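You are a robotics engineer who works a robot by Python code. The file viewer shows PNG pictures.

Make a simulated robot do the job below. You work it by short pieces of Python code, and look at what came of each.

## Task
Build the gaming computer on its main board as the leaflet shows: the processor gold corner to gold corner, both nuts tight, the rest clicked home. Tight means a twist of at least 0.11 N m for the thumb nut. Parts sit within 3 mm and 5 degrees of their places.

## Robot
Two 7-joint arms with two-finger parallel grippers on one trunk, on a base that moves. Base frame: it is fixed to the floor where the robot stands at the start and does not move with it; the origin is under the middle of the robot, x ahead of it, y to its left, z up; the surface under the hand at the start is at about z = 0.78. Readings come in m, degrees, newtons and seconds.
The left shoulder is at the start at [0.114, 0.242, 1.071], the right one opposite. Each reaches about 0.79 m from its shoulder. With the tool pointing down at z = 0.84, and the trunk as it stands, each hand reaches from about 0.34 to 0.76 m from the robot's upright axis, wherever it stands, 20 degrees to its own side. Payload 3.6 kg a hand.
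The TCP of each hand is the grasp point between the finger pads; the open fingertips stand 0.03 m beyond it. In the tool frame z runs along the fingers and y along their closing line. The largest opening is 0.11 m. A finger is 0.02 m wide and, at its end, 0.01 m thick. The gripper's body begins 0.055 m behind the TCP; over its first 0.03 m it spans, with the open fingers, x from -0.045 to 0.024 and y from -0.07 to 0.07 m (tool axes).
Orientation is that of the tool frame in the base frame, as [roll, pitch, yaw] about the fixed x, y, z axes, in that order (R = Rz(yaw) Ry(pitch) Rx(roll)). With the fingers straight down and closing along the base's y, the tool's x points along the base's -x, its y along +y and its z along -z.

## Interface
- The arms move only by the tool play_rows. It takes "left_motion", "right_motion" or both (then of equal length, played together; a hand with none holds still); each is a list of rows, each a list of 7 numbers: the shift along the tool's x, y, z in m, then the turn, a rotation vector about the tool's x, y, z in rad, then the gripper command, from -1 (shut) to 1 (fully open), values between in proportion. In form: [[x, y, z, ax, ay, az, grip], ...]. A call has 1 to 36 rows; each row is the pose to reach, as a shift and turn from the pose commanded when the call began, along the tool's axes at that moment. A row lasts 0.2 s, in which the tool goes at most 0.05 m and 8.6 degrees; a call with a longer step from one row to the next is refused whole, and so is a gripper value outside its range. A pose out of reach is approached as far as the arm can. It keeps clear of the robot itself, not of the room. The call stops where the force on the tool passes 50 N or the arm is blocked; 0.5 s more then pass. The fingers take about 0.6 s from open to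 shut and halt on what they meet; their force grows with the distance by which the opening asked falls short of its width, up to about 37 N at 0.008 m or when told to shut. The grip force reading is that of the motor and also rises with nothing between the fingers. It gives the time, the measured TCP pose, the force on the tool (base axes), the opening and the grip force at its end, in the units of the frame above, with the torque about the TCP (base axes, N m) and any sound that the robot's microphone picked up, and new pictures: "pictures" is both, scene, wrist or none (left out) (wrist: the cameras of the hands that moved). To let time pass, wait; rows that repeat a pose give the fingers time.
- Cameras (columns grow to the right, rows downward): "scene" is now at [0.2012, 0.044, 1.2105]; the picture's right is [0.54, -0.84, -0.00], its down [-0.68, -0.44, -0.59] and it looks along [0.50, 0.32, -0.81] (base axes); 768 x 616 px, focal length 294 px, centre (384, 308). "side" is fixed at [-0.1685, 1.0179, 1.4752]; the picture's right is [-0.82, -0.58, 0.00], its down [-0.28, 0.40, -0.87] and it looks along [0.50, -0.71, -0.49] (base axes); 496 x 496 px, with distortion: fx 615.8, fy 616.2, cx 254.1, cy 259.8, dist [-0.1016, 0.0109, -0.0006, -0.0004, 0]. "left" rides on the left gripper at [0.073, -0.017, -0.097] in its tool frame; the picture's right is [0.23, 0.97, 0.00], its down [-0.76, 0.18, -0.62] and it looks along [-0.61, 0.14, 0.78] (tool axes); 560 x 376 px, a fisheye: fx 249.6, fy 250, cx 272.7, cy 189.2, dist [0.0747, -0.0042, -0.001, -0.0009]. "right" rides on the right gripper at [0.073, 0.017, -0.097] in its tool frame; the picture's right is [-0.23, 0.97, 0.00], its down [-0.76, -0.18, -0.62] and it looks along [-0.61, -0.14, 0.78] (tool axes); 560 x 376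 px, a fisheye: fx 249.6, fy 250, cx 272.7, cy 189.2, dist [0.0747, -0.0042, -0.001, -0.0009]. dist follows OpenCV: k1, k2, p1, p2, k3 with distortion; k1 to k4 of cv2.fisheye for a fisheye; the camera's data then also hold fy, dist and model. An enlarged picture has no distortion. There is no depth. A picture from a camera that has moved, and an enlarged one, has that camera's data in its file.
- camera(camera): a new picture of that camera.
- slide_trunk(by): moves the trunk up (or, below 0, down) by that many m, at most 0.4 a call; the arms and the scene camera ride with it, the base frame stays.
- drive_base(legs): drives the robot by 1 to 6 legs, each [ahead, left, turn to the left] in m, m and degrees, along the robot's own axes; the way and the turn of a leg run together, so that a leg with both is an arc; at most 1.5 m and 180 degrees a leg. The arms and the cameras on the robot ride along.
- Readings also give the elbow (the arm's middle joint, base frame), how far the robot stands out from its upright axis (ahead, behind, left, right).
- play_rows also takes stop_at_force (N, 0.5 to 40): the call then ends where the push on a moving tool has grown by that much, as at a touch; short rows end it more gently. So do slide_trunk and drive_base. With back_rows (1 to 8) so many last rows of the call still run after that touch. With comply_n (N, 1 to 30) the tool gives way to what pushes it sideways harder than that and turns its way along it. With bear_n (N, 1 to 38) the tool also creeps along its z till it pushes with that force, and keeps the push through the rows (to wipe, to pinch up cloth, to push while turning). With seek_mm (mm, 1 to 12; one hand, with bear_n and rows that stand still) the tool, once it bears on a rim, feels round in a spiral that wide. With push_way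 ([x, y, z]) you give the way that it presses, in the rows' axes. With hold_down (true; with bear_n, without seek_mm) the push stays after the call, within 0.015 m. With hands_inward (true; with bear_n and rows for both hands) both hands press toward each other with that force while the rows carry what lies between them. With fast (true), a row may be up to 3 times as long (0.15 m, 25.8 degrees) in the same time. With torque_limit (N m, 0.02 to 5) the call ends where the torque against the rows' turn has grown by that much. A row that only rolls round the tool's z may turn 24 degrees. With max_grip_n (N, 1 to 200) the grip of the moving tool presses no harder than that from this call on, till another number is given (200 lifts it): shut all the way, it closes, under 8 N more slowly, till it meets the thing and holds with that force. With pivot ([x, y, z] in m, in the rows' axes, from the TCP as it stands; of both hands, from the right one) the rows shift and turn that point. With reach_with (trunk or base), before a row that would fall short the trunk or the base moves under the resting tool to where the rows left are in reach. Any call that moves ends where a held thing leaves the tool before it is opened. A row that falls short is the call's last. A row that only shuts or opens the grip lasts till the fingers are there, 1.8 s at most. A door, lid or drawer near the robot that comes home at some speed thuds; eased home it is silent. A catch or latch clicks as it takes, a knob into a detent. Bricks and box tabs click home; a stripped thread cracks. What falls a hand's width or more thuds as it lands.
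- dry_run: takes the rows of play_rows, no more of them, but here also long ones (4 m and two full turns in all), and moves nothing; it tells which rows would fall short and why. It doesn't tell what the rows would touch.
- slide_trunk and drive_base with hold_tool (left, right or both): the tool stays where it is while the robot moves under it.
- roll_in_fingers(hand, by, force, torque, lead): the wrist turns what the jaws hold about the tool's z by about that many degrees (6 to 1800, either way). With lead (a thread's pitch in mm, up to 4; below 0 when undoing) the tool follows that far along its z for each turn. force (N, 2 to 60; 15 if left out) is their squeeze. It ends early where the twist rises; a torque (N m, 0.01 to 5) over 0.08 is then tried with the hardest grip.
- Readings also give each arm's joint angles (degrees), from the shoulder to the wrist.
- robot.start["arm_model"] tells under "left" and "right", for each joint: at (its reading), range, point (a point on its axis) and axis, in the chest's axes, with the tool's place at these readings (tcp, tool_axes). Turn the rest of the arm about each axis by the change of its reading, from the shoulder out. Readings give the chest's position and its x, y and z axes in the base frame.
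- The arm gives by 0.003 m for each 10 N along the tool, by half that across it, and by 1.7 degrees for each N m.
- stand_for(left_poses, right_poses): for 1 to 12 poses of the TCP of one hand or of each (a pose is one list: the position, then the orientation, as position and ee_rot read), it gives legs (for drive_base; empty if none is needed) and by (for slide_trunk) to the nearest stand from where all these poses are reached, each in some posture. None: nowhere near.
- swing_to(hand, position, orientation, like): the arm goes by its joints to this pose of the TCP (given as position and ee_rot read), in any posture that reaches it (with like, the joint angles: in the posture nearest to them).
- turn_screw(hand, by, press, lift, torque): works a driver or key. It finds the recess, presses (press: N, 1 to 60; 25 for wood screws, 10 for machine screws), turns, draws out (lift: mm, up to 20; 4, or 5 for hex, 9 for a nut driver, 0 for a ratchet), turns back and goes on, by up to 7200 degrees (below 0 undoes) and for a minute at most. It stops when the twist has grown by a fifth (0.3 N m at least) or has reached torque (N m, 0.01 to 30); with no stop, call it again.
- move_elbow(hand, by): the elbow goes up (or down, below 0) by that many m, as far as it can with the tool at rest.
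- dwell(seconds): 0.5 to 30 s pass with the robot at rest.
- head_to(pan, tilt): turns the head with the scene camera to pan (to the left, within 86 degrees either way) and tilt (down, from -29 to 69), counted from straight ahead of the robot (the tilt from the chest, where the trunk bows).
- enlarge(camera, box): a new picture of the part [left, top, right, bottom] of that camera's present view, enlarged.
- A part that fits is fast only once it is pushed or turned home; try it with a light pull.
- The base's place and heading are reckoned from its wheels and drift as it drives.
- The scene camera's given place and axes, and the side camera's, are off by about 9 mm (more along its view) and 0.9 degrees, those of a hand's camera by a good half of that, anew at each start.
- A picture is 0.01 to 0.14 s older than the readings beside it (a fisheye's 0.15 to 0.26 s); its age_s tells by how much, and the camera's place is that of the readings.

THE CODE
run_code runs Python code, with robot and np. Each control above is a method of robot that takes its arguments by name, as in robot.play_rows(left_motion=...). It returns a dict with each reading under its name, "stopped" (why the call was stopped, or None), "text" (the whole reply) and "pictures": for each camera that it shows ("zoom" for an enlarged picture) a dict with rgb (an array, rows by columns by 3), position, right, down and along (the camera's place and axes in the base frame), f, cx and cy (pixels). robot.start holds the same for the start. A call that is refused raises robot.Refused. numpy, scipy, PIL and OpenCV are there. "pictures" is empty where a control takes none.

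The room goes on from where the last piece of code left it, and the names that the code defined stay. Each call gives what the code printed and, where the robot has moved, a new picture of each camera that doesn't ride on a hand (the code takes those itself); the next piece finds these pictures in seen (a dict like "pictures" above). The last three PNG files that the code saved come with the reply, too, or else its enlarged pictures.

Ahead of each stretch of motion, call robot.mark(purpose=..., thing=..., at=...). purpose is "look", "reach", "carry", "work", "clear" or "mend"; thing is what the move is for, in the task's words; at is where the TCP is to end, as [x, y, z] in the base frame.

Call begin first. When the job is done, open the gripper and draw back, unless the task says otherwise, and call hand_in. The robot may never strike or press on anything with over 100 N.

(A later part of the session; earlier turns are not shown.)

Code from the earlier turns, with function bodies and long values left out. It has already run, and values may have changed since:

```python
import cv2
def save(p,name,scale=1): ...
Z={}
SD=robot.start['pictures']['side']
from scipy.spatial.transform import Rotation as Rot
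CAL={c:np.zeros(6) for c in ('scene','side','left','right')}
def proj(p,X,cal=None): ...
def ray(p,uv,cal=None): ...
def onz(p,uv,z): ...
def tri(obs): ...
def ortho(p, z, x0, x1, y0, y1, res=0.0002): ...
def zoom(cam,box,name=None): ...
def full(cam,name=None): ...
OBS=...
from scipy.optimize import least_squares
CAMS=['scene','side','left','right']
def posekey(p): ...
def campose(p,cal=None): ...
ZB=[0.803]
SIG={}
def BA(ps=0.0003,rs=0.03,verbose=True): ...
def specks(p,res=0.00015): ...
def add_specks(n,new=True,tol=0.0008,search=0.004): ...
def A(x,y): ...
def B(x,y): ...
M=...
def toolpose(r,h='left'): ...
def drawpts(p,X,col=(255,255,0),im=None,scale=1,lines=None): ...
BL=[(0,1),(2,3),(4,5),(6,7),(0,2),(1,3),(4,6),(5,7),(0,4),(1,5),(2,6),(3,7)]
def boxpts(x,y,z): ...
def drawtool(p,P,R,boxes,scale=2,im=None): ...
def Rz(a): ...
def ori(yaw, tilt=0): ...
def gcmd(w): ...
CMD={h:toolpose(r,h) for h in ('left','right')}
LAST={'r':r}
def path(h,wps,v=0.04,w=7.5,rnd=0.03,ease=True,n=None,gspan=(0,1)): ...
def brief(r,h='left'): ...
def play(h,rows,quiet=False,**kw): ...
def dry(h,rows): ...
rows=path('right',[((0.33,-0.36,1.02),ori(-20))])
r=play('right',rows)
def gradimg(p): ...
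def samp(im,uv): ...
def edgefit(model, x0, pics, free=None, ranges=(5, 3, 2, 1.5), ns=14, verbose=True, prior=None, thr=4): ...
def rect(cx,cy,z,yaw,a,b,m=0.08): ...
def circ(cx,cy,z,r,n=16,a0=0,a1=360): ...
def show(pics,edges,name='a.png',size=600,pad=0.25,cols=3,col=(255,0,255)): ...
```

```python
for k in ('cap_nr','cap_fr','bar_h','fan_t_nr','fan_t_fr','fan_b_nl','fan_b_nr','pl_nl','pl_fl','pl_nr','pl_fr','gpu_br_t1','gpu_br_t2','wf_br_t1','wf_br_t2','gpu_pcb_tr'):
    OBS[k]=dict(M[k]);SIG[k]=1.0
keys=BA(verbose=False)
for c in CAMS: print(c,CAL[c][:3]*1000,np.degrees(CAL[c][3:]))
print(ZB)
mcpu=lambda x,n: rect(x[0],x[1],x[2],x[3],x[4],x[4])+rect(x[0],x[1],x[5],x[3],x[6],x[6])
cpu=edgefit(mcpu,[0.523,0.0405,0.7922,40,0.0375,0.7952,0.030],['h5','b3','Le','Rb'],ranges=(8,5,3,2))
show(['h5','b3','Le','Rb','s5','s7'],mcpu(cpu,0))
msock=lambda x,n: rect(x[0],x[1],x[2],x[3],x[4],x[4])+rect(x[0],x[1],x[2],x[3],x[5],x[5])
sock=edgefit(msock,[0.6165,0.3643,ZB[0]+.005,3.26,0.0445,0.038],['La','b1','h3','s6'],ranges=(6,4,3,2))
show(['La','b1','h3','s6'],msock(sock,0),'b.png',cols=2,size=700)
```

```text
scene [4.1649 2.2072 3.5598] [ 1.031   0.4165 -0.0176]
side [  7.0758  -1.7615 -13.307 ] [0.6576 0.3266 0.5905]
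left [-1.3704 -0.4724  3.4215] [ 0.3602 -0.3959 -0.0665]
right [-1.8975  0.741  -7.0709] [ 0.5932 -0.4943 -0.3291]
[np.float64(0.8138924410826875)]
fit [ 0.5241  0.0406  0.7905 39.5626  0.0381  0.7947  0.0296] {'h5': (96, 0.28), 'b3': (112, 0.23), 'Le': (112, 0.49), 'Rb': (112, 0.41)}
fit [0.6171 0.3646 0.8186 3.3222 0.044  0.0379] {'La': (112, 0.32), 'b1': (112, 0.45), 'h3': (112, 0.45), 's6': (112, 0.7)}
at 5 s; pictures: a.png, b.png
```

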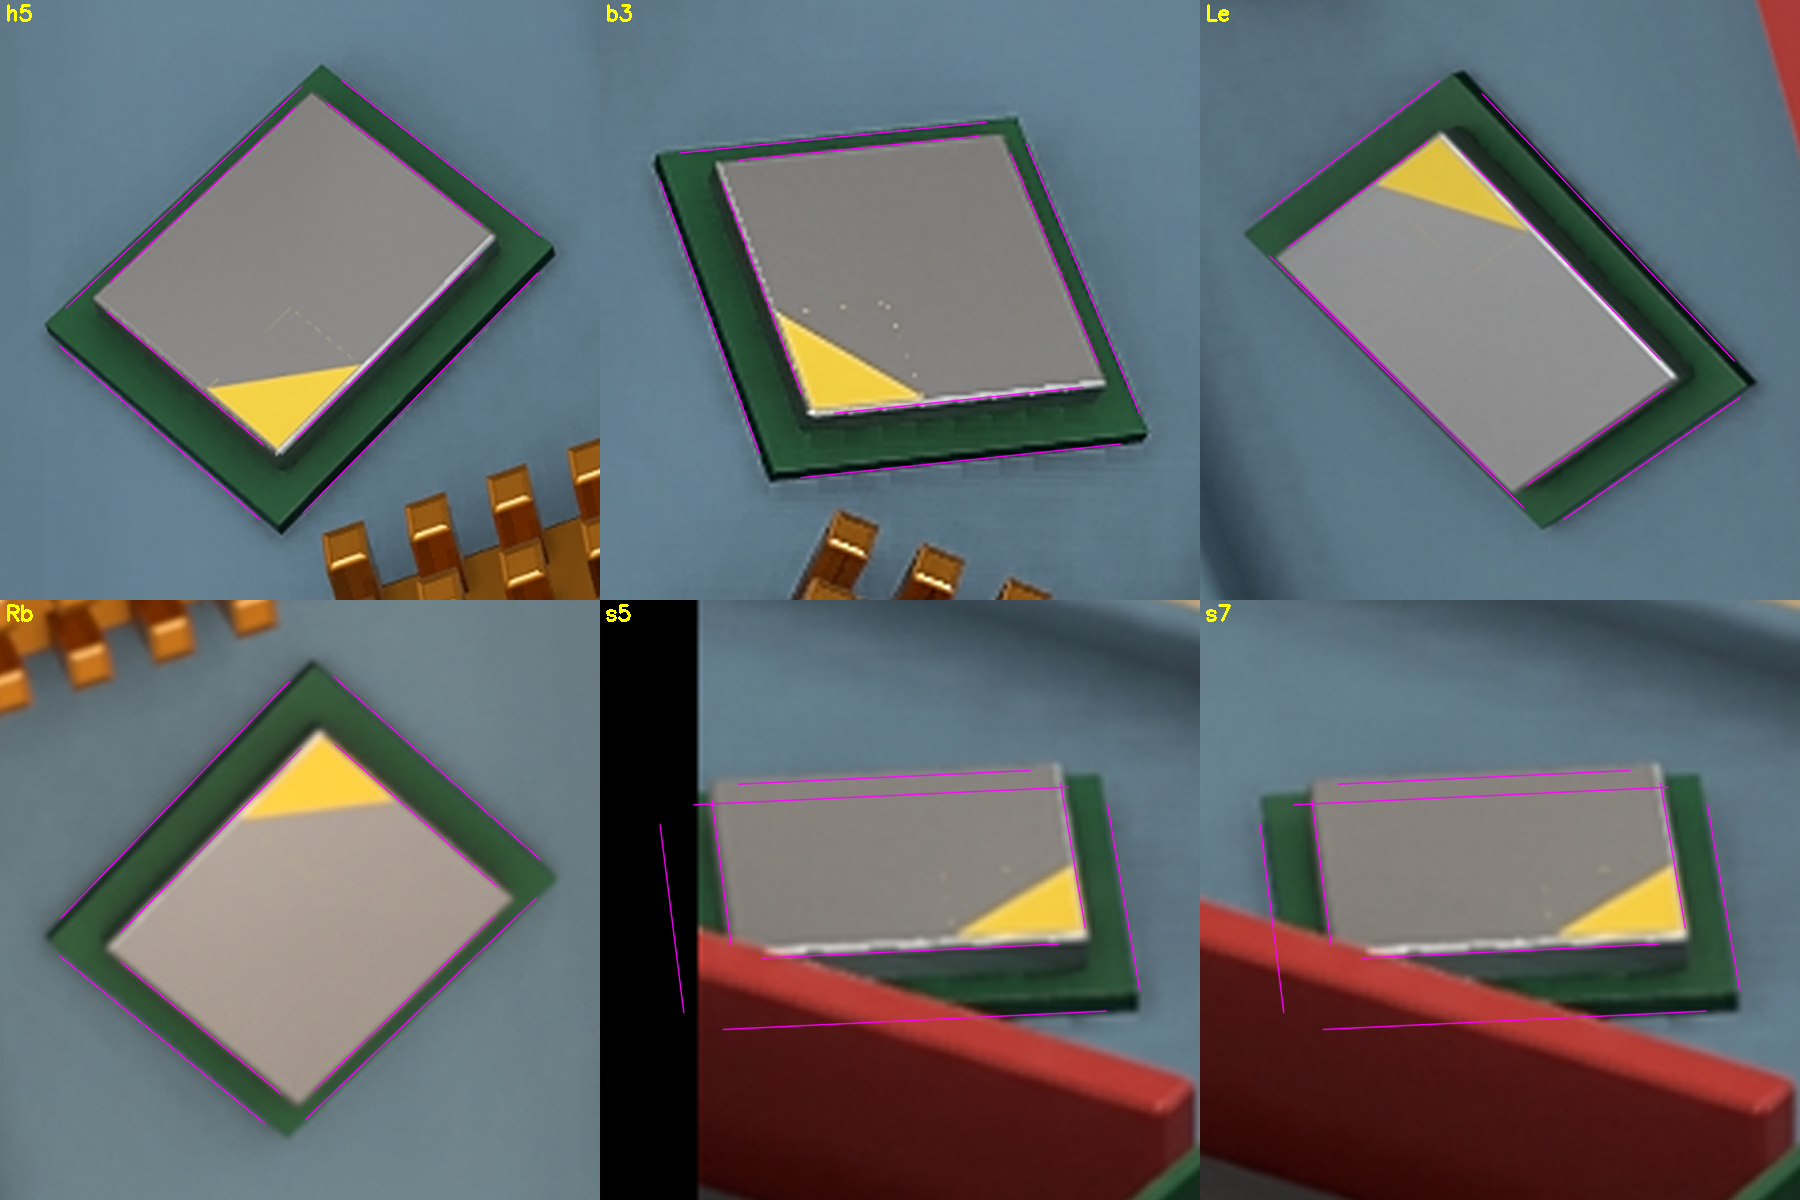

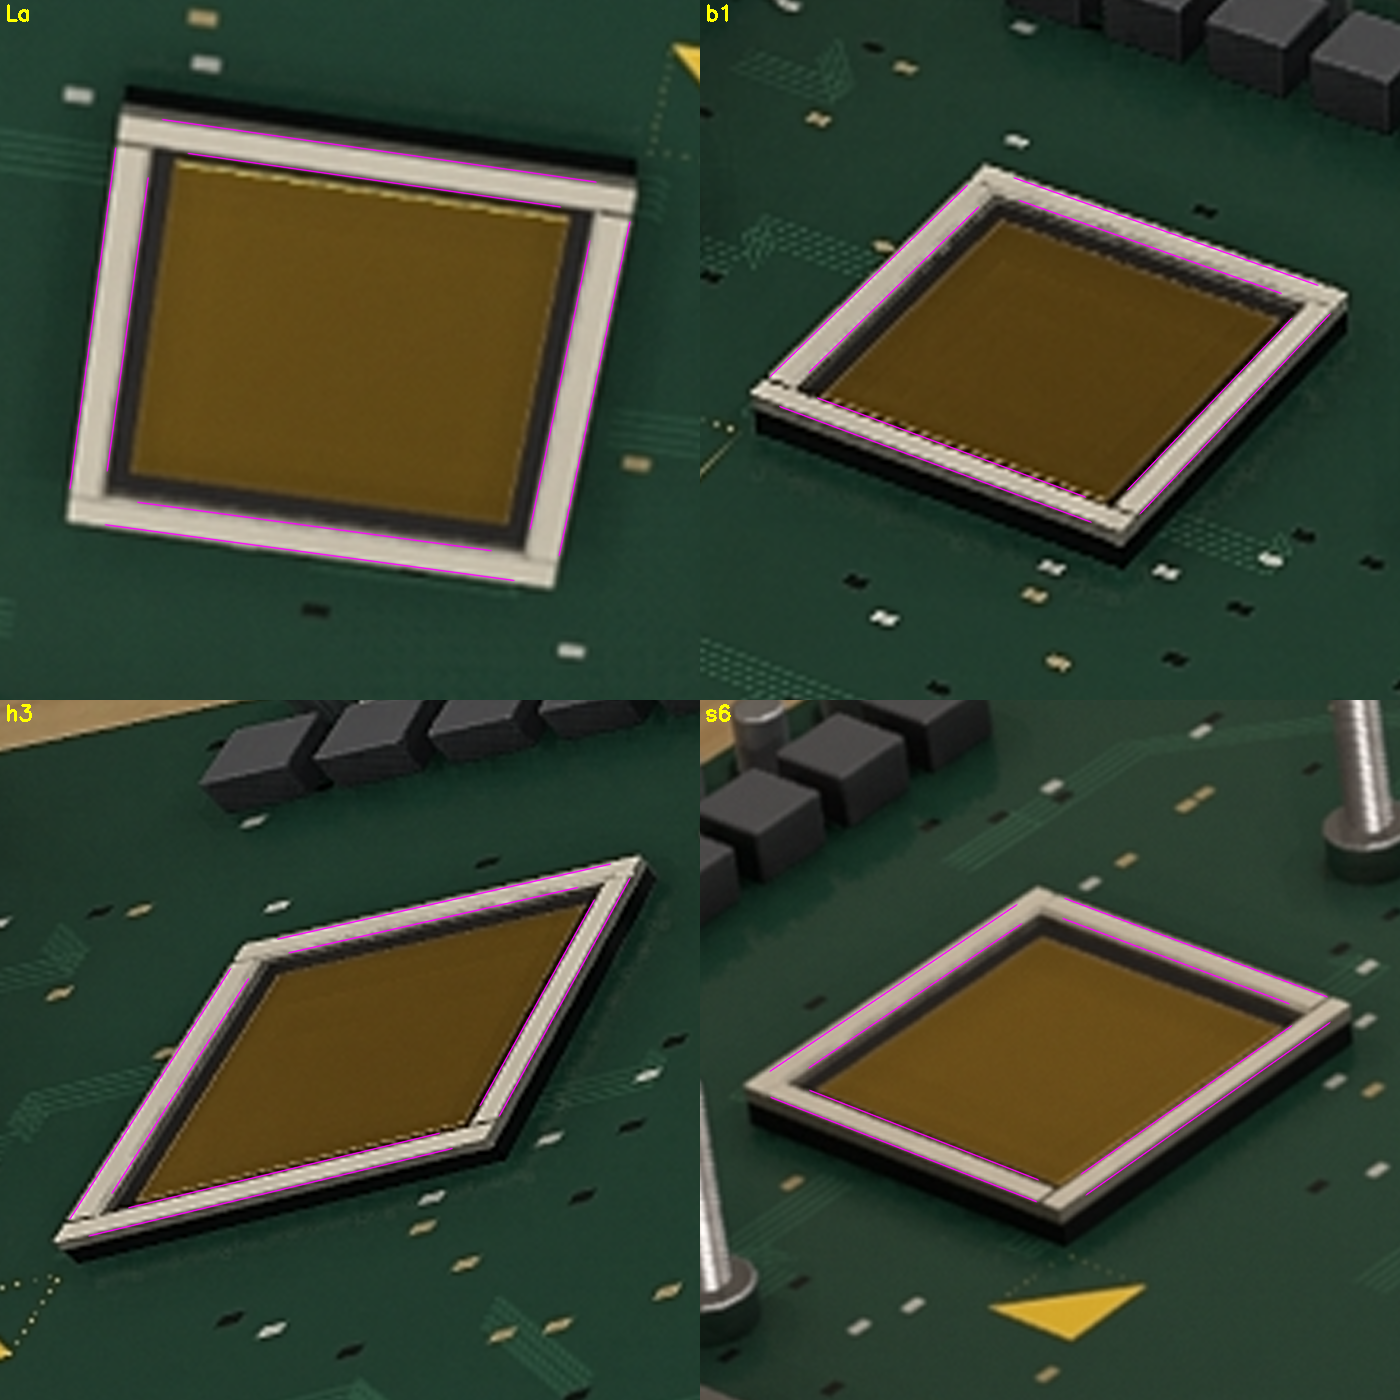

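```python
zoom('right',[0,0,560,376]);
robot.mark(purpose='look',thing='main board',at=[0.4276,0.3465,1.078])
r=robot.head_to(pan=28,tilt=48);LAST['r']=r;brief(r)
CMD['left']=(np.array(r['left_position']),ori(0.1))
rows=path('left',[((0.524,0.0406,0.92),ori(39.56),gcmd(0.05))])
print(len(rows));dry('left',rows)
dry('left',path('left',[((0.524,0.0406,0.92),ori(39.56),gcmd(0.05)),((0.524,0.0406,0.82),),((0.524,0.0406,0.92),),((0.617,0.365,0.92),ori(3.3))],v=0.05,w=8.5))
```

```text
t 6.2 stop: None | pos [0.4276, 0.3466, 1.078] rot [180.0, 0.0, -179.9] F [0.2, 0.3, 0.5] T [0.03, -0.01, -0.01] w 0.1099 gf 0.0 q [10.2, 134.2, 16.0, 112.4, 163.3, -96.8, 56.6]
11
left hand would fall short: row 8, 9, 10, 11 (row 8: joint 2 at its end (1 is at the shoulder); short by 0.015 m and 2.0 degrees; another posture of the arm reaches the last pose; with reach_with the robot looks for a place from which the rows are in reach)
left hand would fall short: row 7, 8, 9, 10, 11, 12, 13, 14 (row 7: joint 2 at its end (1 is at the shoulder); short by 0.036 m and 4.0 degrees; another posture of the arm reaches the last pose; with reach_with the robot looks for a place from which the rows are in reach)
at 6 s; pictures: scene, side, 052_zoom.png
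```

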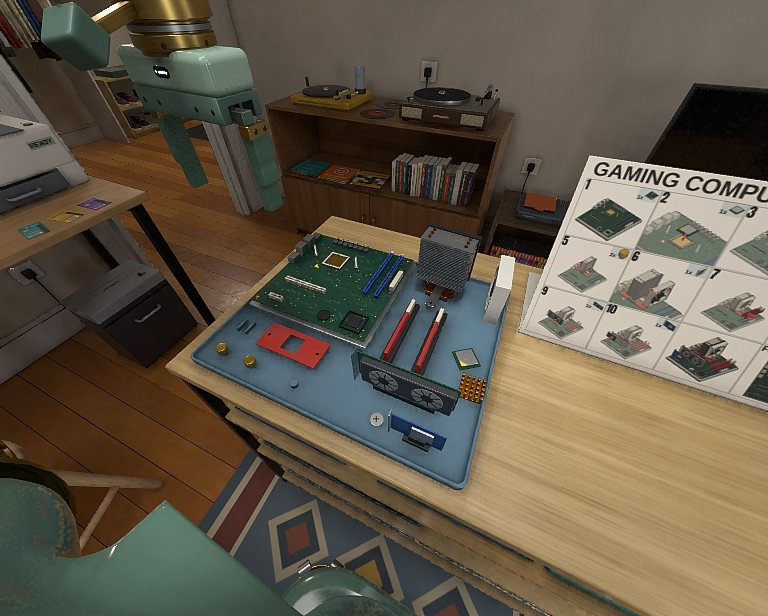

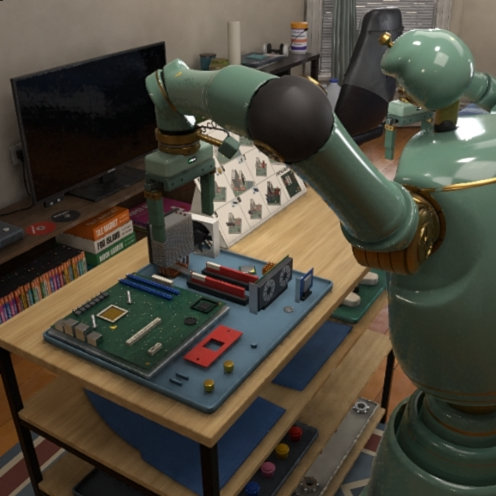

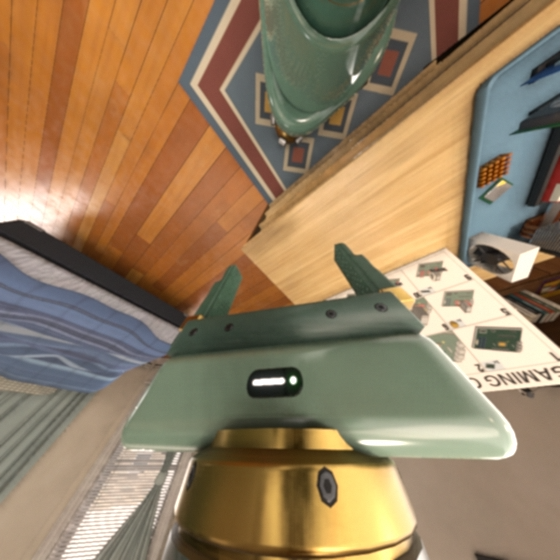

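```python
AM=robot.start['arm_model']
def fk(h,q,r=None,joints=False):
    m=AM[h];r=r or LAST['r'];Rm=np.eye(3);t=np.zeros(3);J=[]
    for i in range(7):
        a=np.array(m['axis'][i]);a=a/np.linalg.norm(a);p=np.array(m['point'][i])
        J.append((Rm@p+t,Rm@a))
        Ri=Rot.from_rotvec(a*np.radians(q[i]-m['at'][i])).as_matrix()
        t=Rm@(p-Ri@p)+t;Rm=Rm@Ri
    C=np.array(r['chest axes']).T;c=np.array(r['chest position'])
    P=c+C@(Rm@np.array(m['tcp'])+t);R=C@Rm@np.array(m['tool_axes']).T
    if joints: return P,R,[(c+C@p,C@a) for p,a in J]
    return P,R
print(fk('left',r['left_joint angles'])[0],r['left_position']);print(fk('right',r['right_joint angles'])[0],r['right_position'])
def ik(h,P,R,q0,it=60,center=0.0):
    lim=np.array(AM[h]['range']);q=np.array(q0,float)
    for k in range(it):
        p,Rr,J=fk(h,q,joints=True);e=np.r_[P-p,0.2*Rot.from_matrix(R@Rr.T).as_rotvec()]
        Jm=np.array([np.r_[np.cross(a,p-o),0.2*a] for o,a in J]).T
        Ji=Jm.T@np.linalg.inv(Jm@Jm.T+1e-5*np.eye(6));dq=Ji@e
        if center and k<it-8:
            s=(q-lim.mean(1))/(lim[:,1]-lim[:,0])*2;dq+=(np.eye(7)-Ji@Jm)@(-center*s**5)
        dq*=min(1,0.3/np.abs(dq).max());q=np.clip(q+np.degrees(dq),lim[:,0],lim[:,1])
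        if not center and np.linalg.norm(e)<1e-5: break
    p,Rr,J=fk(h,q,joints=True)
    return q,np.linalg.norm(P-p)+0.2*Rot.from_matrix(R@Rr.T).magnitude(),J[3][0]
rng=np.random.default_rng(0);lim=np.array(AM['left']['range'])
for nm,P,R in [('cpu',(0.524,0.04,0.85),ori(40)),('sock',(0.617,0.365,0.86),ori(3)),('plate',(0.406,0.314,0.83),ori(-87)),('wifi',(0.36,0.06,0.86),ori(-87))]:
    S=[]
    for i in range(24):
        q,e,el=ik('left',np.array(P),R,rng.uniform(lim[:,0],lim[:,1]),center=0.3,it=70)
        if e<1e-3 and not any(np.abs(q-s).max()<25 for s in S): S.append(q);print(nm,np.round(q),'elbow',np.round(el,2))
z=zoom('right',[440,165,485,215],'fanR')
```

```text
[0.4276 0.3475 1.0751] [0.4276, 0.3466, 1.078]
[ 0.3303 -0.3594  1.0148] [0.3307, -0.3604, 1.0173]
cpu [ 113.   16. -106.   92. -110.   91.  -93.] elbow [0.42 0.3  1.1 ]
cpu [  74.    9.  -54.   92.  164.  161. -147.] elbow [0.39 0.27 0.92]
cpu [ 111.   17. -103.   92.  123.  -94.  143.] elbow [0.42 0.31 1.09]
sock [  93.  -20.   72.   73.  -32. -123.   -5.] elbow [0.41 0.16 1.01]
sock [  97.   48.  -80.   73. -133.  112.  170.] elbow [0.34 0.46 1.04]
sock [  97.   48.  -80.   73.  120. -112.   64.] elbow [0.34 0.46 1.04]
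sock [111. -20. 103.  73.  52.  97. 102.] elbow [0.42 0.16 1.09]
sock [ 94. -20.  74.  73.  63. 121.  91.] elbow [0.41 0.16 1.02]
sock [ 70.  31. -21.  73. 146. 164. 118.] elbow [0.35 0.39 0.93]
sock [-56. 137.  51.  73. 136. -84.  48.] elbow [0.35 0.44 1.13]
plate [  94.   75.  -88.  131. -130.  102.  117.] elbow [0.22 0.54 1.05]
plate [  88.   75.  -82.  131.  114. -104.    2.] elbow [0.22 0.54 1.04]
plate [ -29.  120.   24.  131. -107.   68.  132.] elbow [0.25 0.51 1.17]
plate [-29. 120.  24. 131. 110. -68. -11.] elbow [0.25 0.51 1.17]
wifi [  97.   24.  -87.  130. -135.  116.  160.] elbow [0.41 0.34 1.03]
wifi [110.  24. -99. 130. 119. -99.  49.] elbow [0.41 0.34 1.09]
wifi [ 165.  -14. -146.  130.  -26.   21.  144.] elbow [0.29 0.15 1.32]
at 6 s; pictures: 057_zoom.png
```

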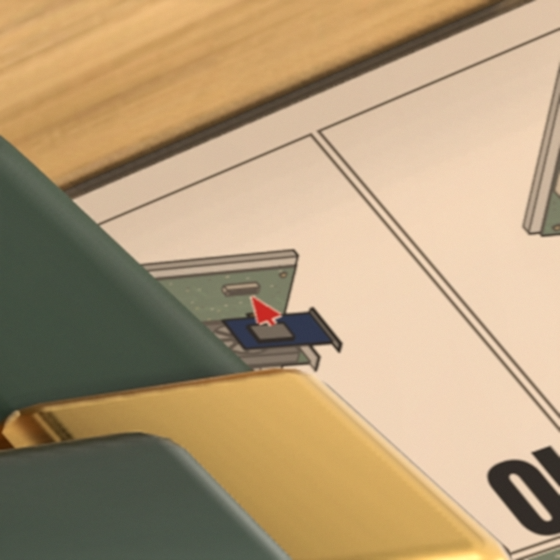

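```python
q0=np.array(r['left_joint angles'])
q1,e,el=ik('left',np.array([0.51,0.05,1.0]),ori(39.56),[111,17,-103,92,123,-94,143],center=0.3);print(q1,e,el)
for t in np.linspace(0,1,11):
    P,R,J=fk('left',q0+(q1-q0)*t,joints=True);print(round(t,1),P,'z-axis',R[:,2],'elbow',J[3][0])
S2=full('scene','S2')
zoom('scene',[245,225,420,350],'t1');zoom('scene',[350,290,500,410],'t2');zoom('scene',[205,305,335,400],'t3');zoom('scene',[405,215,535,320],'t4');zoom('scene',[345,345,475,460],'t5')
add_specks('t1');keys=BA(verbose=False)
Rf=full('right');uv=proj(Rf,np.array([0.668,0.02,0.835]));print(uv)
zoom('right',[uv[0]-25,uv[1]-25,min(uv[0]+25,560),uv[1]+25],'fanR')
save(Z['fanR'],'a.png')
```

```text
[ 131.0897   18.499  -101.8901   93.1172  146.6863 -103.6676  143.1908] 3.88803066798494e-16 [0.3917 0.3141 1.1991]
0.0 [0.4276 0.3475 1.0751] z-axis [-0.0005  0.0004 -1.    ] elbow [0.1623 0.4602 1.2918]
0.1 [0.4189 0.399  1.0694] z-axis [ 0.0859 -0.1672 -0.9822] elbow [0.1227 0.5037 1.2442]
0.2 [0.4175 0.4241 1.0441] z-axis [ 0.146  -0.3382 -0.9297] elbow [0.1063 0.5347 1.1839]
0.3 [0.4296 0.4191 1.0114] z-axis [ 0.1629 -0.4958 -0.853 ] elbow [0.1163 0.5515 1.122 ]
0.4 [0.4534 0.3853 0.9839] z-axis [ 0.1269 -0.6207 -0.7737] elbow [0.1507 0.5534 1.0697]
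0.5 [0.4806 0.3285 0.9694] z-axis [ 0.0435 -0.6932 -0.7194] elbow [0.203  0.5407 1.0366]
0.6 [0.5021 0.2583 0.9686] z-axis [-0.064  -0.6975 -0.7137] elbow [0.2636 0.5143 1.0281]
0.7 [0.5121 0.186  0.9762] z-axis [-0.1571 -0.6243 -0.7652] elbow [0.3214 0.476  1.0454]
0.8 [0.5117 0.1222 0.9853] z-axis [-0.1937 -0.4741 -0.8589] elbow [0.3664 0.4281 1.0848]
0.9 [0.5081 0.0754 0.9922] z-axis [-0.1429 -0.2586 -0.9553] elbow [0.3911 0.3732 1.1392]
1.0 [0.51 0.05 1.  ] z-axis [-0.  0. -1.] elbow [0.3917 0.3141 1.1991]
t1 90 matched 90 shift mm [0.18 0.04]
[542.7209 162.2879]
at 6 s; pictures: a.png
```

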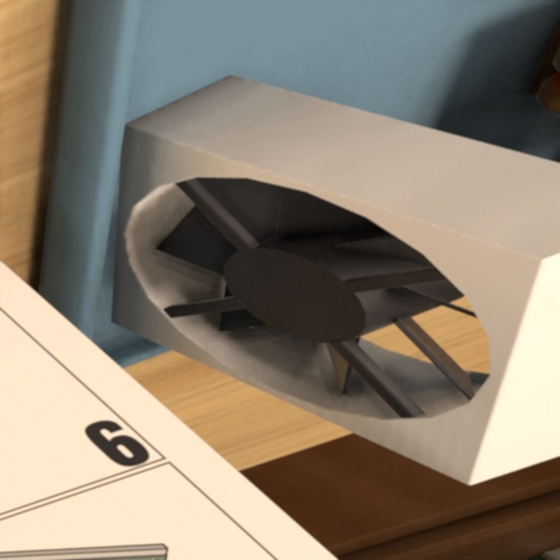

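```python
def eul(R): return [float(a) for a in Rot.from_matrix(R).as_euler('xyz',degrees=True)]
Pt=np.array([0.515,0.045,1.01]);Rt=ori(39.56)
q1,e,el=ik('left',Pt,Rt,[111,17,-103,92,123,-94,143],center=0.3);print(q1,e)
robot.mark(purpose='reach',thing='processor',at=[0.524,0.0406,0.822])
r=robot.swing_to(hand='left',position=Pt.tolist(),orientation=eul(Rt),like=[float(a) for a in q1]);LAST['r']=r;brief(r)
CMD['left']=(Pt,Rt)
p=full('left','C1');save(p,'a.png',2)
def zat(cam,X,half,name,fp=None):
    fp=fp or FULL[cam];uv=proj(fp,np.array(X,float));H,W=fp['rgb'].shape[:2]
    b=[max(0,uv[0]-half),max(0,uv[1]-half),min(W,uv[0]+half),min(H,uv[1]+half)]
    return zoom(cam,b,name)
FULL={'left':p,'side':SD,'scene':S2}
print(proj(p,np.array([[0.524,0.04,0.795],[0.58,0.32,0.814],[0.47,0.21,.814]])))
```

```text
[ 131.4565   17.2105 -101.158    90.4328  148.2627 -105.5534  143.0643] 3.393886432200537e-16
t 10.9 stop: None | pos [0.5147, 0.0454, 1.0109] rot [-179.8, -0.1, -140.4] F [0.3, 0.8, 0.5] T [0.02, 0.03, -0.03] w 0.1099 gf 0.0 q [131.9, 17.4, -101.9, 90.9, 148.1, -104.5, 142.6]
[[266.9298  80.9606]
 [339.248  234.9978]
 [370.9616 161.1255]]
at 11 s; pictures: scene, side, a.png
```

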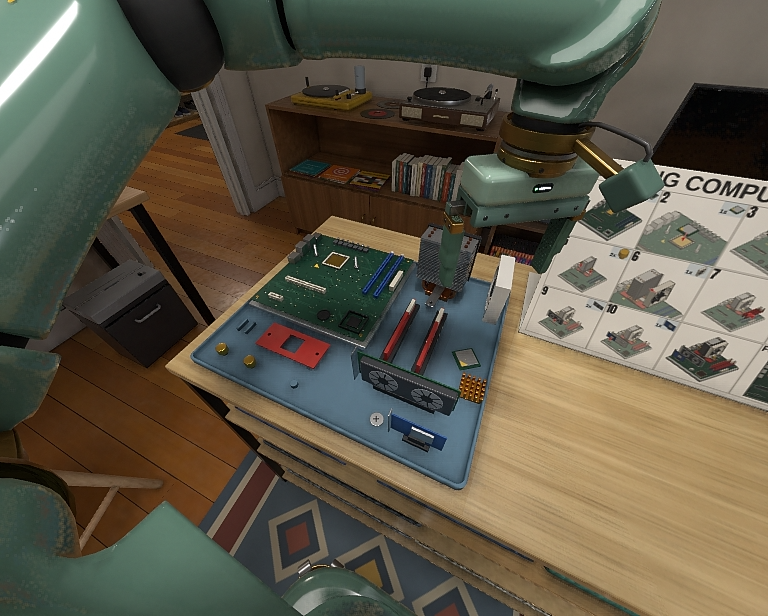

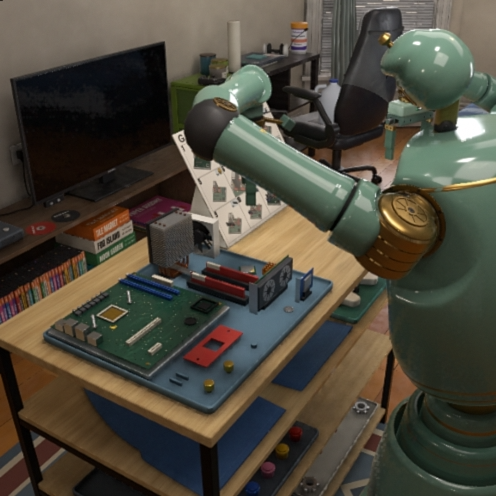

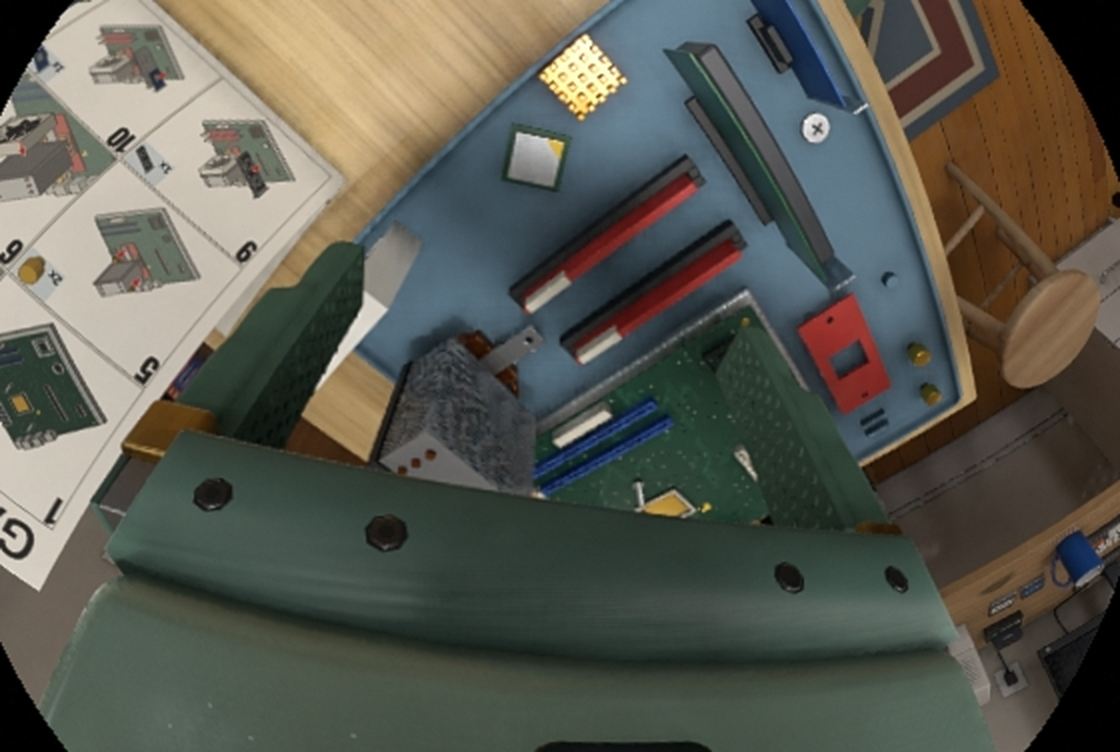

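```python
zoom('left',[270,150,395,265],'c1');zoom('left',[235,10,335,110],'c2');zoom('left',[245,70,385,190],'c3');zoom('left',[325,0,445,150],'c4');zoom('left',[390,130,490,225],'c5');zoom('left',[180,145,285,250],'c6');zoom('left',[355,0,440,75],'c7')
zoom('scene',[425,110,675,290],'g3')
add_specks('c1')
save(np.vstack([np.hstack([Z[k]['rgb'] for k in ('c1','c2','c3')]),np.hstack([Z[k]['rgb'] for k in ('c4','c5','c6')])]),'a.png')
keys=BA()
```

```text
c1 55 matched 54 shift mm [2.01 2.8 ]
scene [4.97 3.31 4.59] [0.995 0.415 0.021] sd [0.64 1.22 1.2 ] [0.03  0.05  0.048]
side [  5.51  -0.27 -12.73] [0.669 0.421 0.593] sd [1.5  1.6  1.66] [0.047 0.07  0.053]
left [-1.83 -0.37  4.05] [ 0.403 -0.471 -0.032] sd [0.6  1.2  1.25] [0.039 0.051 0.055]
right [-2.81 -0.12 -5.53] [ 0.633 -0.496 -0.293] sd [0.68 1.01 1.53] [0.059 0.063 0.066]
zb 0.81202 sd 1.76
{'b1': (94, 0.17), 'Lb': (93, 0.3), 'Ra': (50, 0.23), 'h3': (80, 0.14), 'Rc': (29, 0.25), 'Ld': (5, 0.69), 's1': (79, 0.26), 'Lc': (21, 0.4), 'h1': (8, 0.52), 'b2': (8, 0.46), 'La': (63, 0.2), 'b4': (24, 0.26), 's2': (3, 0.54), 'b3': (7, 0.64), 'Le': (1, 0.29), 'Rb': (2, 0.76), 't1': (90, 0.12), 'c1': (54, 0.2), 's3': (6, 0.21), 's8': (1, 0.35), 's4': (4, 0.45), 's5': (5, 0.47)}
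g1 [0.4687 0.2132 0.8132] [0.53 0.58 1.81]
g2 [0.456  0.4368 0.813 ] [0.61 0.71 1.8 ]
g3 [0.6916 0.2257 0.8134] [0.88 0.63 1.85]
tri [0.5856 0.3926 0.812 ] [0.63 0.64 1.76]
ph1 [0.4037 0.3635 0.7992] [0.57 0.69 1.81]
ph2 [0.4092 0.2636 0.7993] [0.52 0.63 1.81]
coin [0.3613 0.1246 0.7918] [0.52 0.63 1.85]
cpu_g [0.503  0.0418 0.7926] [0.55 0.59 1.83]
cap_nr [0.6443 0.1045 0.9222] [0.69 0.57 1.75]
cap_fr [0.6682 0.1043 0.9222] [0.72 0.58 1.75]
bar_h [0.6066 0.1379 0.804 ] [0.66 0.58 1.81]
fan_t_nr [0.6231 0.0135 0.88  ] [0.75 0.59 1.79]
fan_t_fr [0.7133 0.0235 0.88  ] [0.85 0.62 1.79]
fan_b_nl [0.6204 0.0375 0.7888] [0.74 0.6  1.84]
fan_b_nr [0.6235 0.013  0.7885] [0.76 0.61 1.84]
pl_nl [0.3773 0.3715 0.7987] [0.57 0.66 1.79]
pl_fl [0.4286 0.375  0.7987] [0.59 0.66 1.8 ]
pl_nr [0.3846 0.2524 0.7986] [0.52 0.62 1.8 ]
pl_fr [0.4353 0.2553 0.7986] [0.54 0.61 1.81]
gpu_br_t1 [0.4157 0.1848 0.8659] [0.5  0.6  1.77]
gpu_br_t2 [0.3978 0.1837 0.866 ] [0.5  0.6  1.77]
wf_br_t1 [0.3604 0.1006 0.8536] [0.49 0.61 1.78]
wf_br_t2 [0.3508 0.1001 0.8538] [0.48 0.62 1.78]
gpu_pcb_tr [0.4229 0.0298 0.8564] [0.49 0.59 1.77]
at 11 s; pictures: a.png
```

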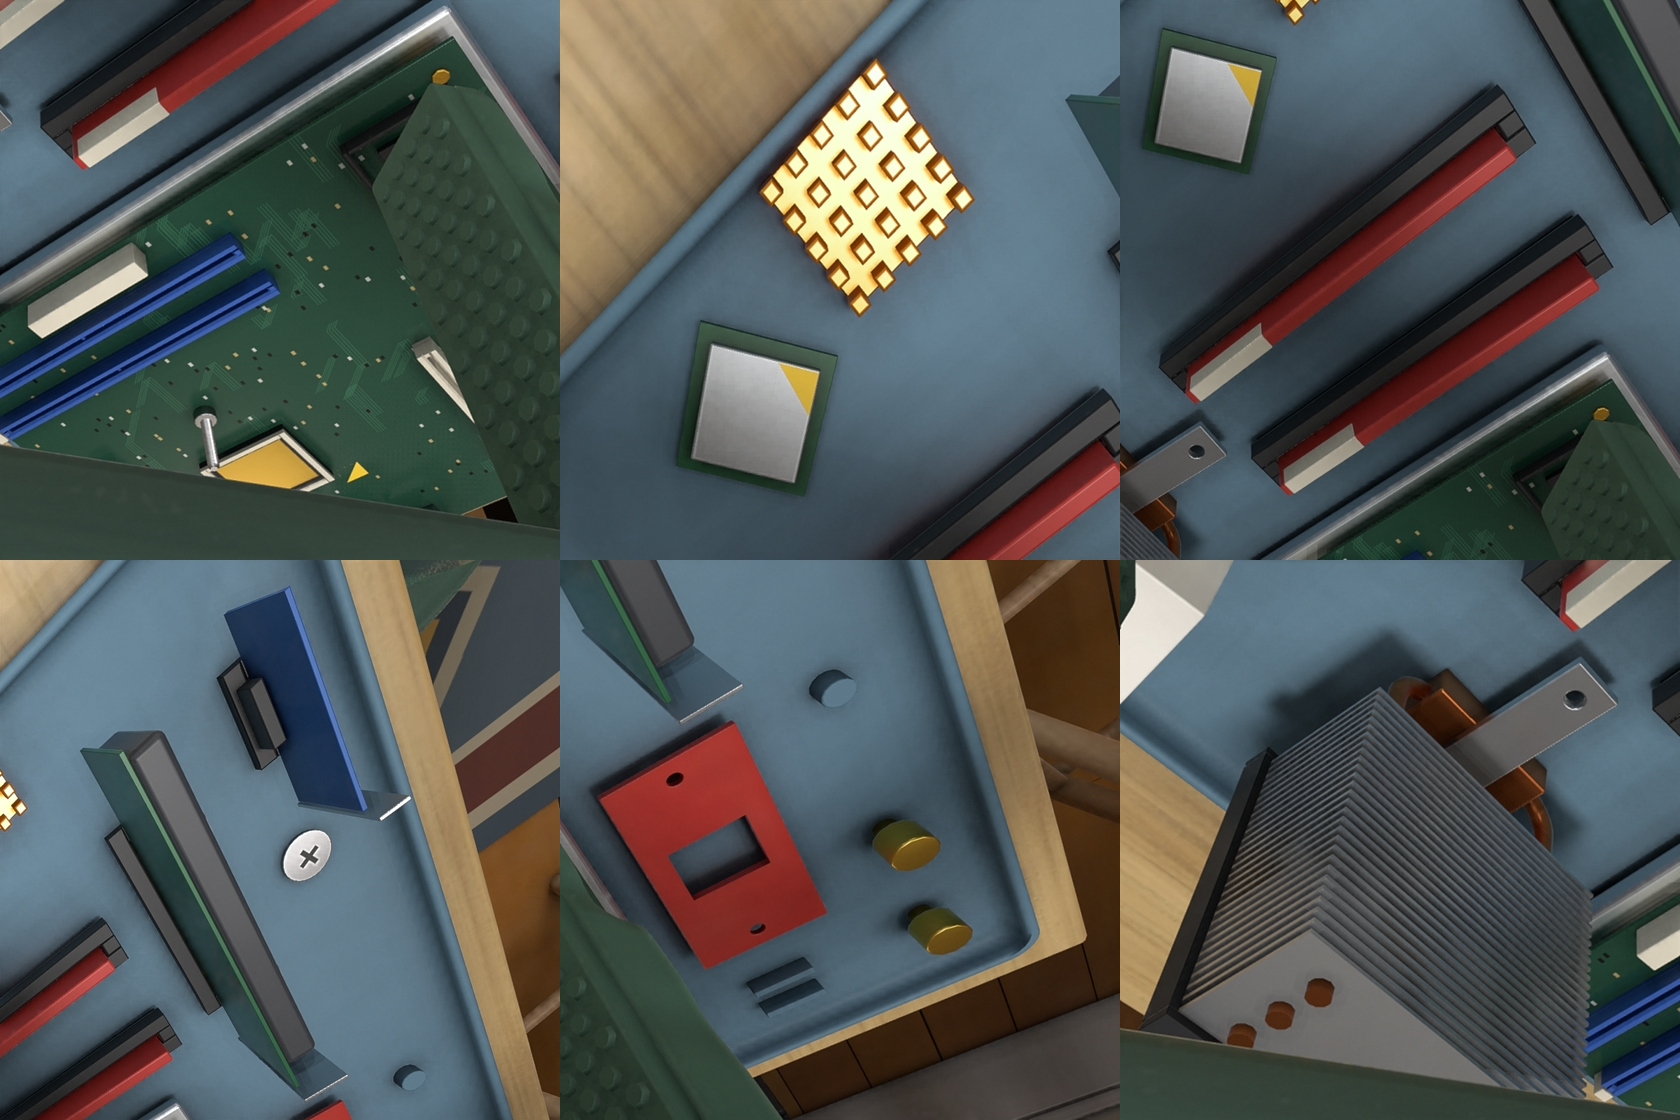

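```python
def mcpu(x,n,subs=True):
    # substrate: the silhouette (bottom edge on the sides that face the camera)
    o=campose(Z[n])[0] if n else np.array([0,0,9.]);E=[];R=Rz(x[3]);d=R.T@(o-np.array([x[0],x[1],0]))
    top=rect(x[0],x[1],x[2]-0.003,x[3],x[4],x[4]);bot=rect(x[0],x[1],x[2]-0.0045,x[3],x[4],x[4])
    vis=[d[0]>x[4]/2,d[1]>x[4]/2,d[0]<-x[4]/2,d[1]<-x[4]/2]
    return [bot[i] if vis[i] else top[i] for i in range(4)]+rect(x[0],x[1],x[2],x[3],x[5],x[5])
cpu=edgefit(mcpu,[0.5242,0.04,0.793,39.56,0.0375,0.0296],['h5','b3','Le','Rb','c2','t2'],ranges=(6,4,3,2))
show(['h5','b3','Le','Rb','c2','t2'],lambda n:mcpu(cpu,n),size=450)
robot.mark(purpose='reach',thing='processor',at=[cpu[0],cpu[1],0.82])
rows=path('left',[((cpu[0],cpu[1],0.90),ori(cpu[3]),gcmd(0.036)),((cpu[0],cpu[1],cpu[2]+0.03+0.014),)],v=0.035)
dry('left',rows)
r=play('left',rows)
p=full('left','C2');save(p,'b.png',2)
```

```text
fit [ 0.5238  0.0399  0.7931 39.5161  0.0375  0.0296] {'h5': (108, 0.32), 'b3': (112, 0.39), 'Le': (99, 0.39), 'Rb': (112, 0.21), 'c2': (108, 0.7), 't2': (112, 0.38)}
every row is in reach
t 12.7 stop: None | pos [0.5234, 0.0395, 0.838] rot [-179.9, 0.0, -140.4] F [-0.1, 0.0, -0.8] T [-0.01, -0.02, 0.0] w 0.0356 gf 0.0 q [112.6, 15.7, -107.9, 92.5, 122.2, -87.9, 140.1]
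    left joints allow a turn about the tool's z of: [340.0, -60.0]
    meas-cmd mm [-0.4 -0.4  0.9] deg [-0.08 -0.06  0.08]
at 13 s; pictures: scene, side, a.png, b.png
```

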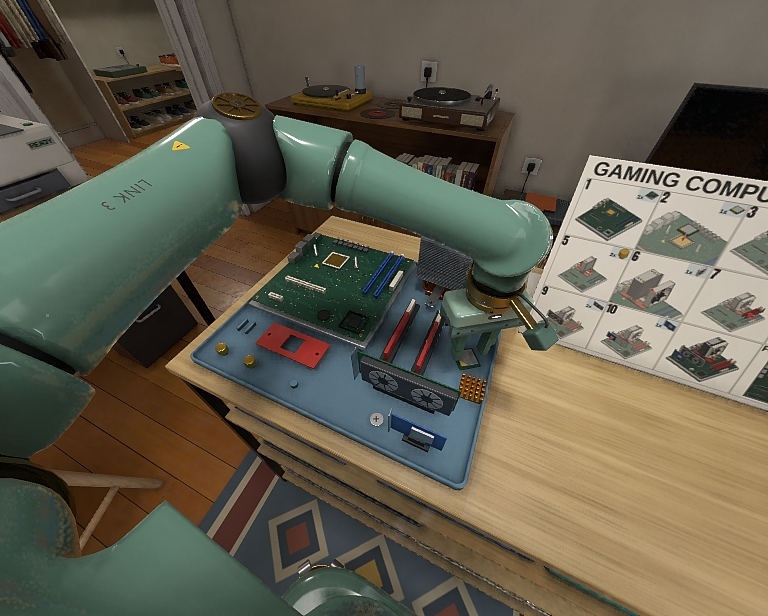

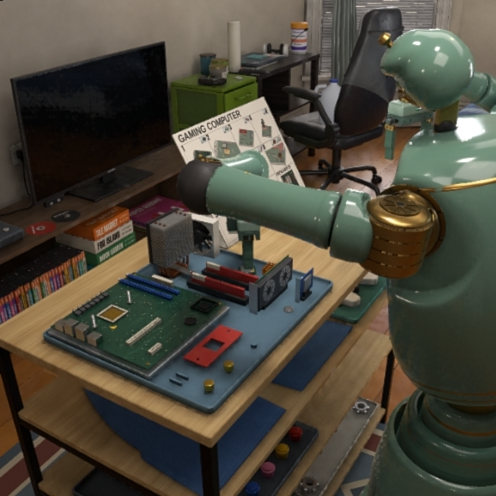

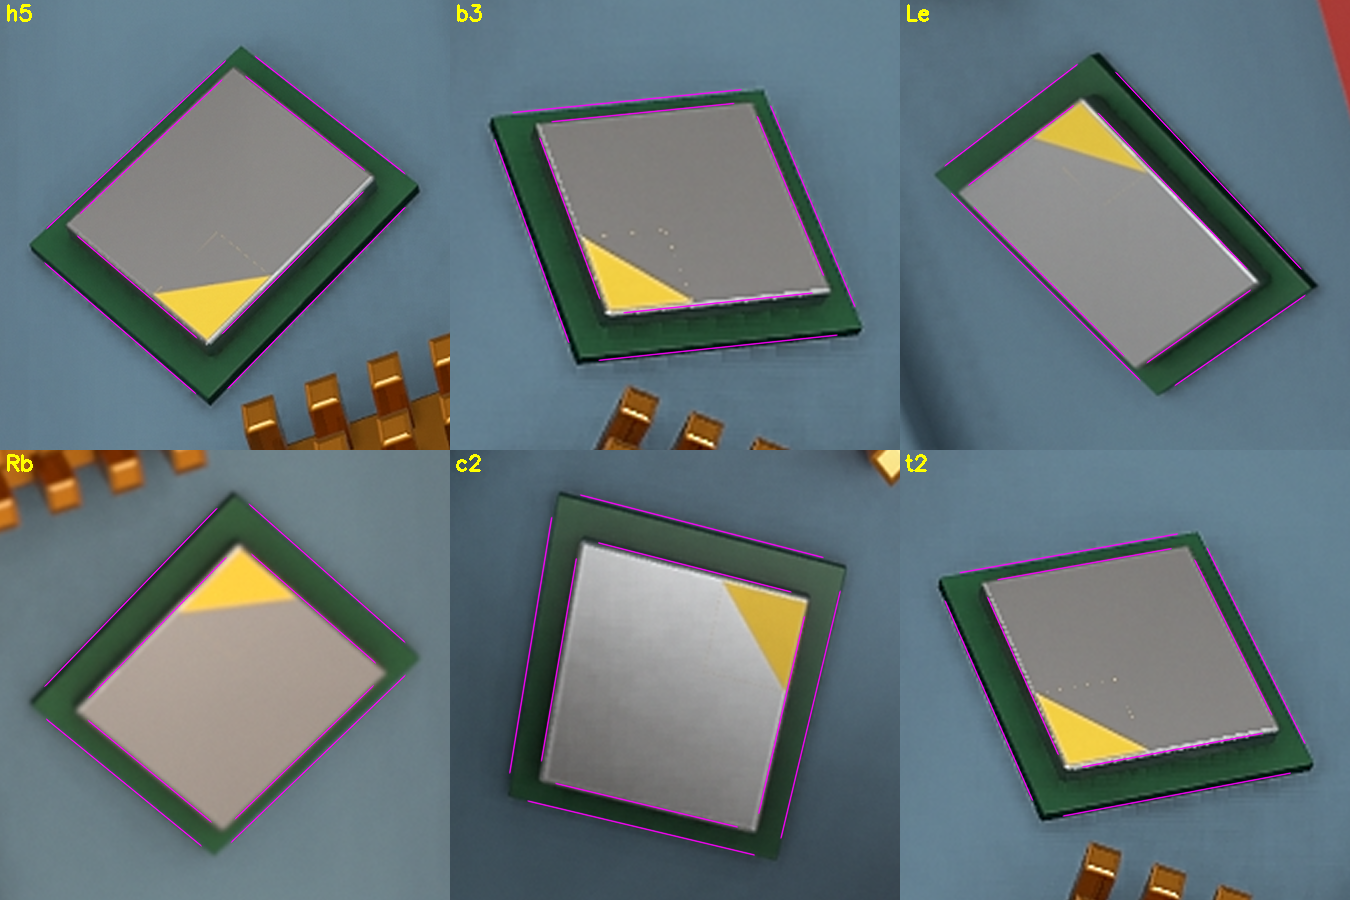

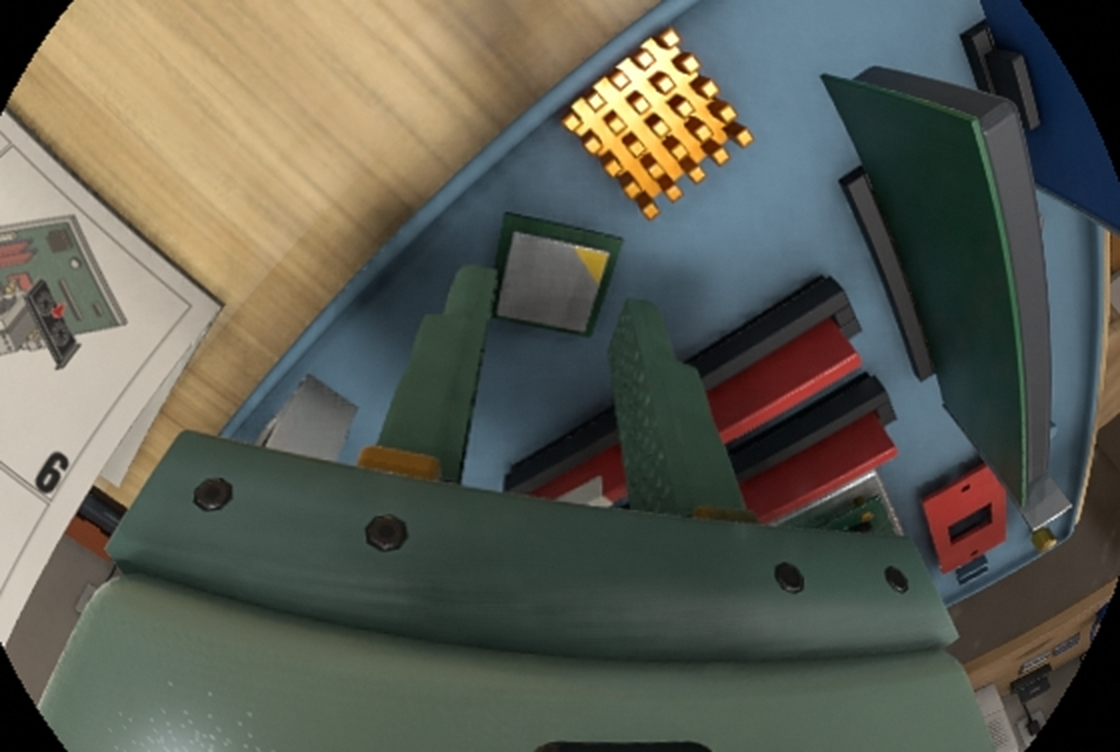

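```python
zoom('left',[215,95,345,195],'d1');zoom('left',[265,5,385,115],'d2');zat('scene',[0.524,0.04,0.80],50,'d3')
def fingers(r,h='left'):
    P,R=toolpose(r,h);w=r[h+'_gripper_width']/2;E=[]
    for s in(1,-1):
        b=P+boxpts((-.01,.01),(s*w,s*(w+.01)),(0.02,.03))@R.T;E+=[(b[i],b[j]) for i,j in BL]
    return E
show(['d1','d3'],lambda n:mcpu(cpu,n)+fingers(r),size=900,pad=0.15)
c2_=edgefit(mcpu,cpu,['d1'],free=[0,1,2,3],ranges=(12,8,4,2))
```

```text
fit [ 0.5233  0.0416  0.7877 39.4407  0.0375  0.0296] {'d1': (63, 0.13)}
at 13 s; pictures: a.png
```

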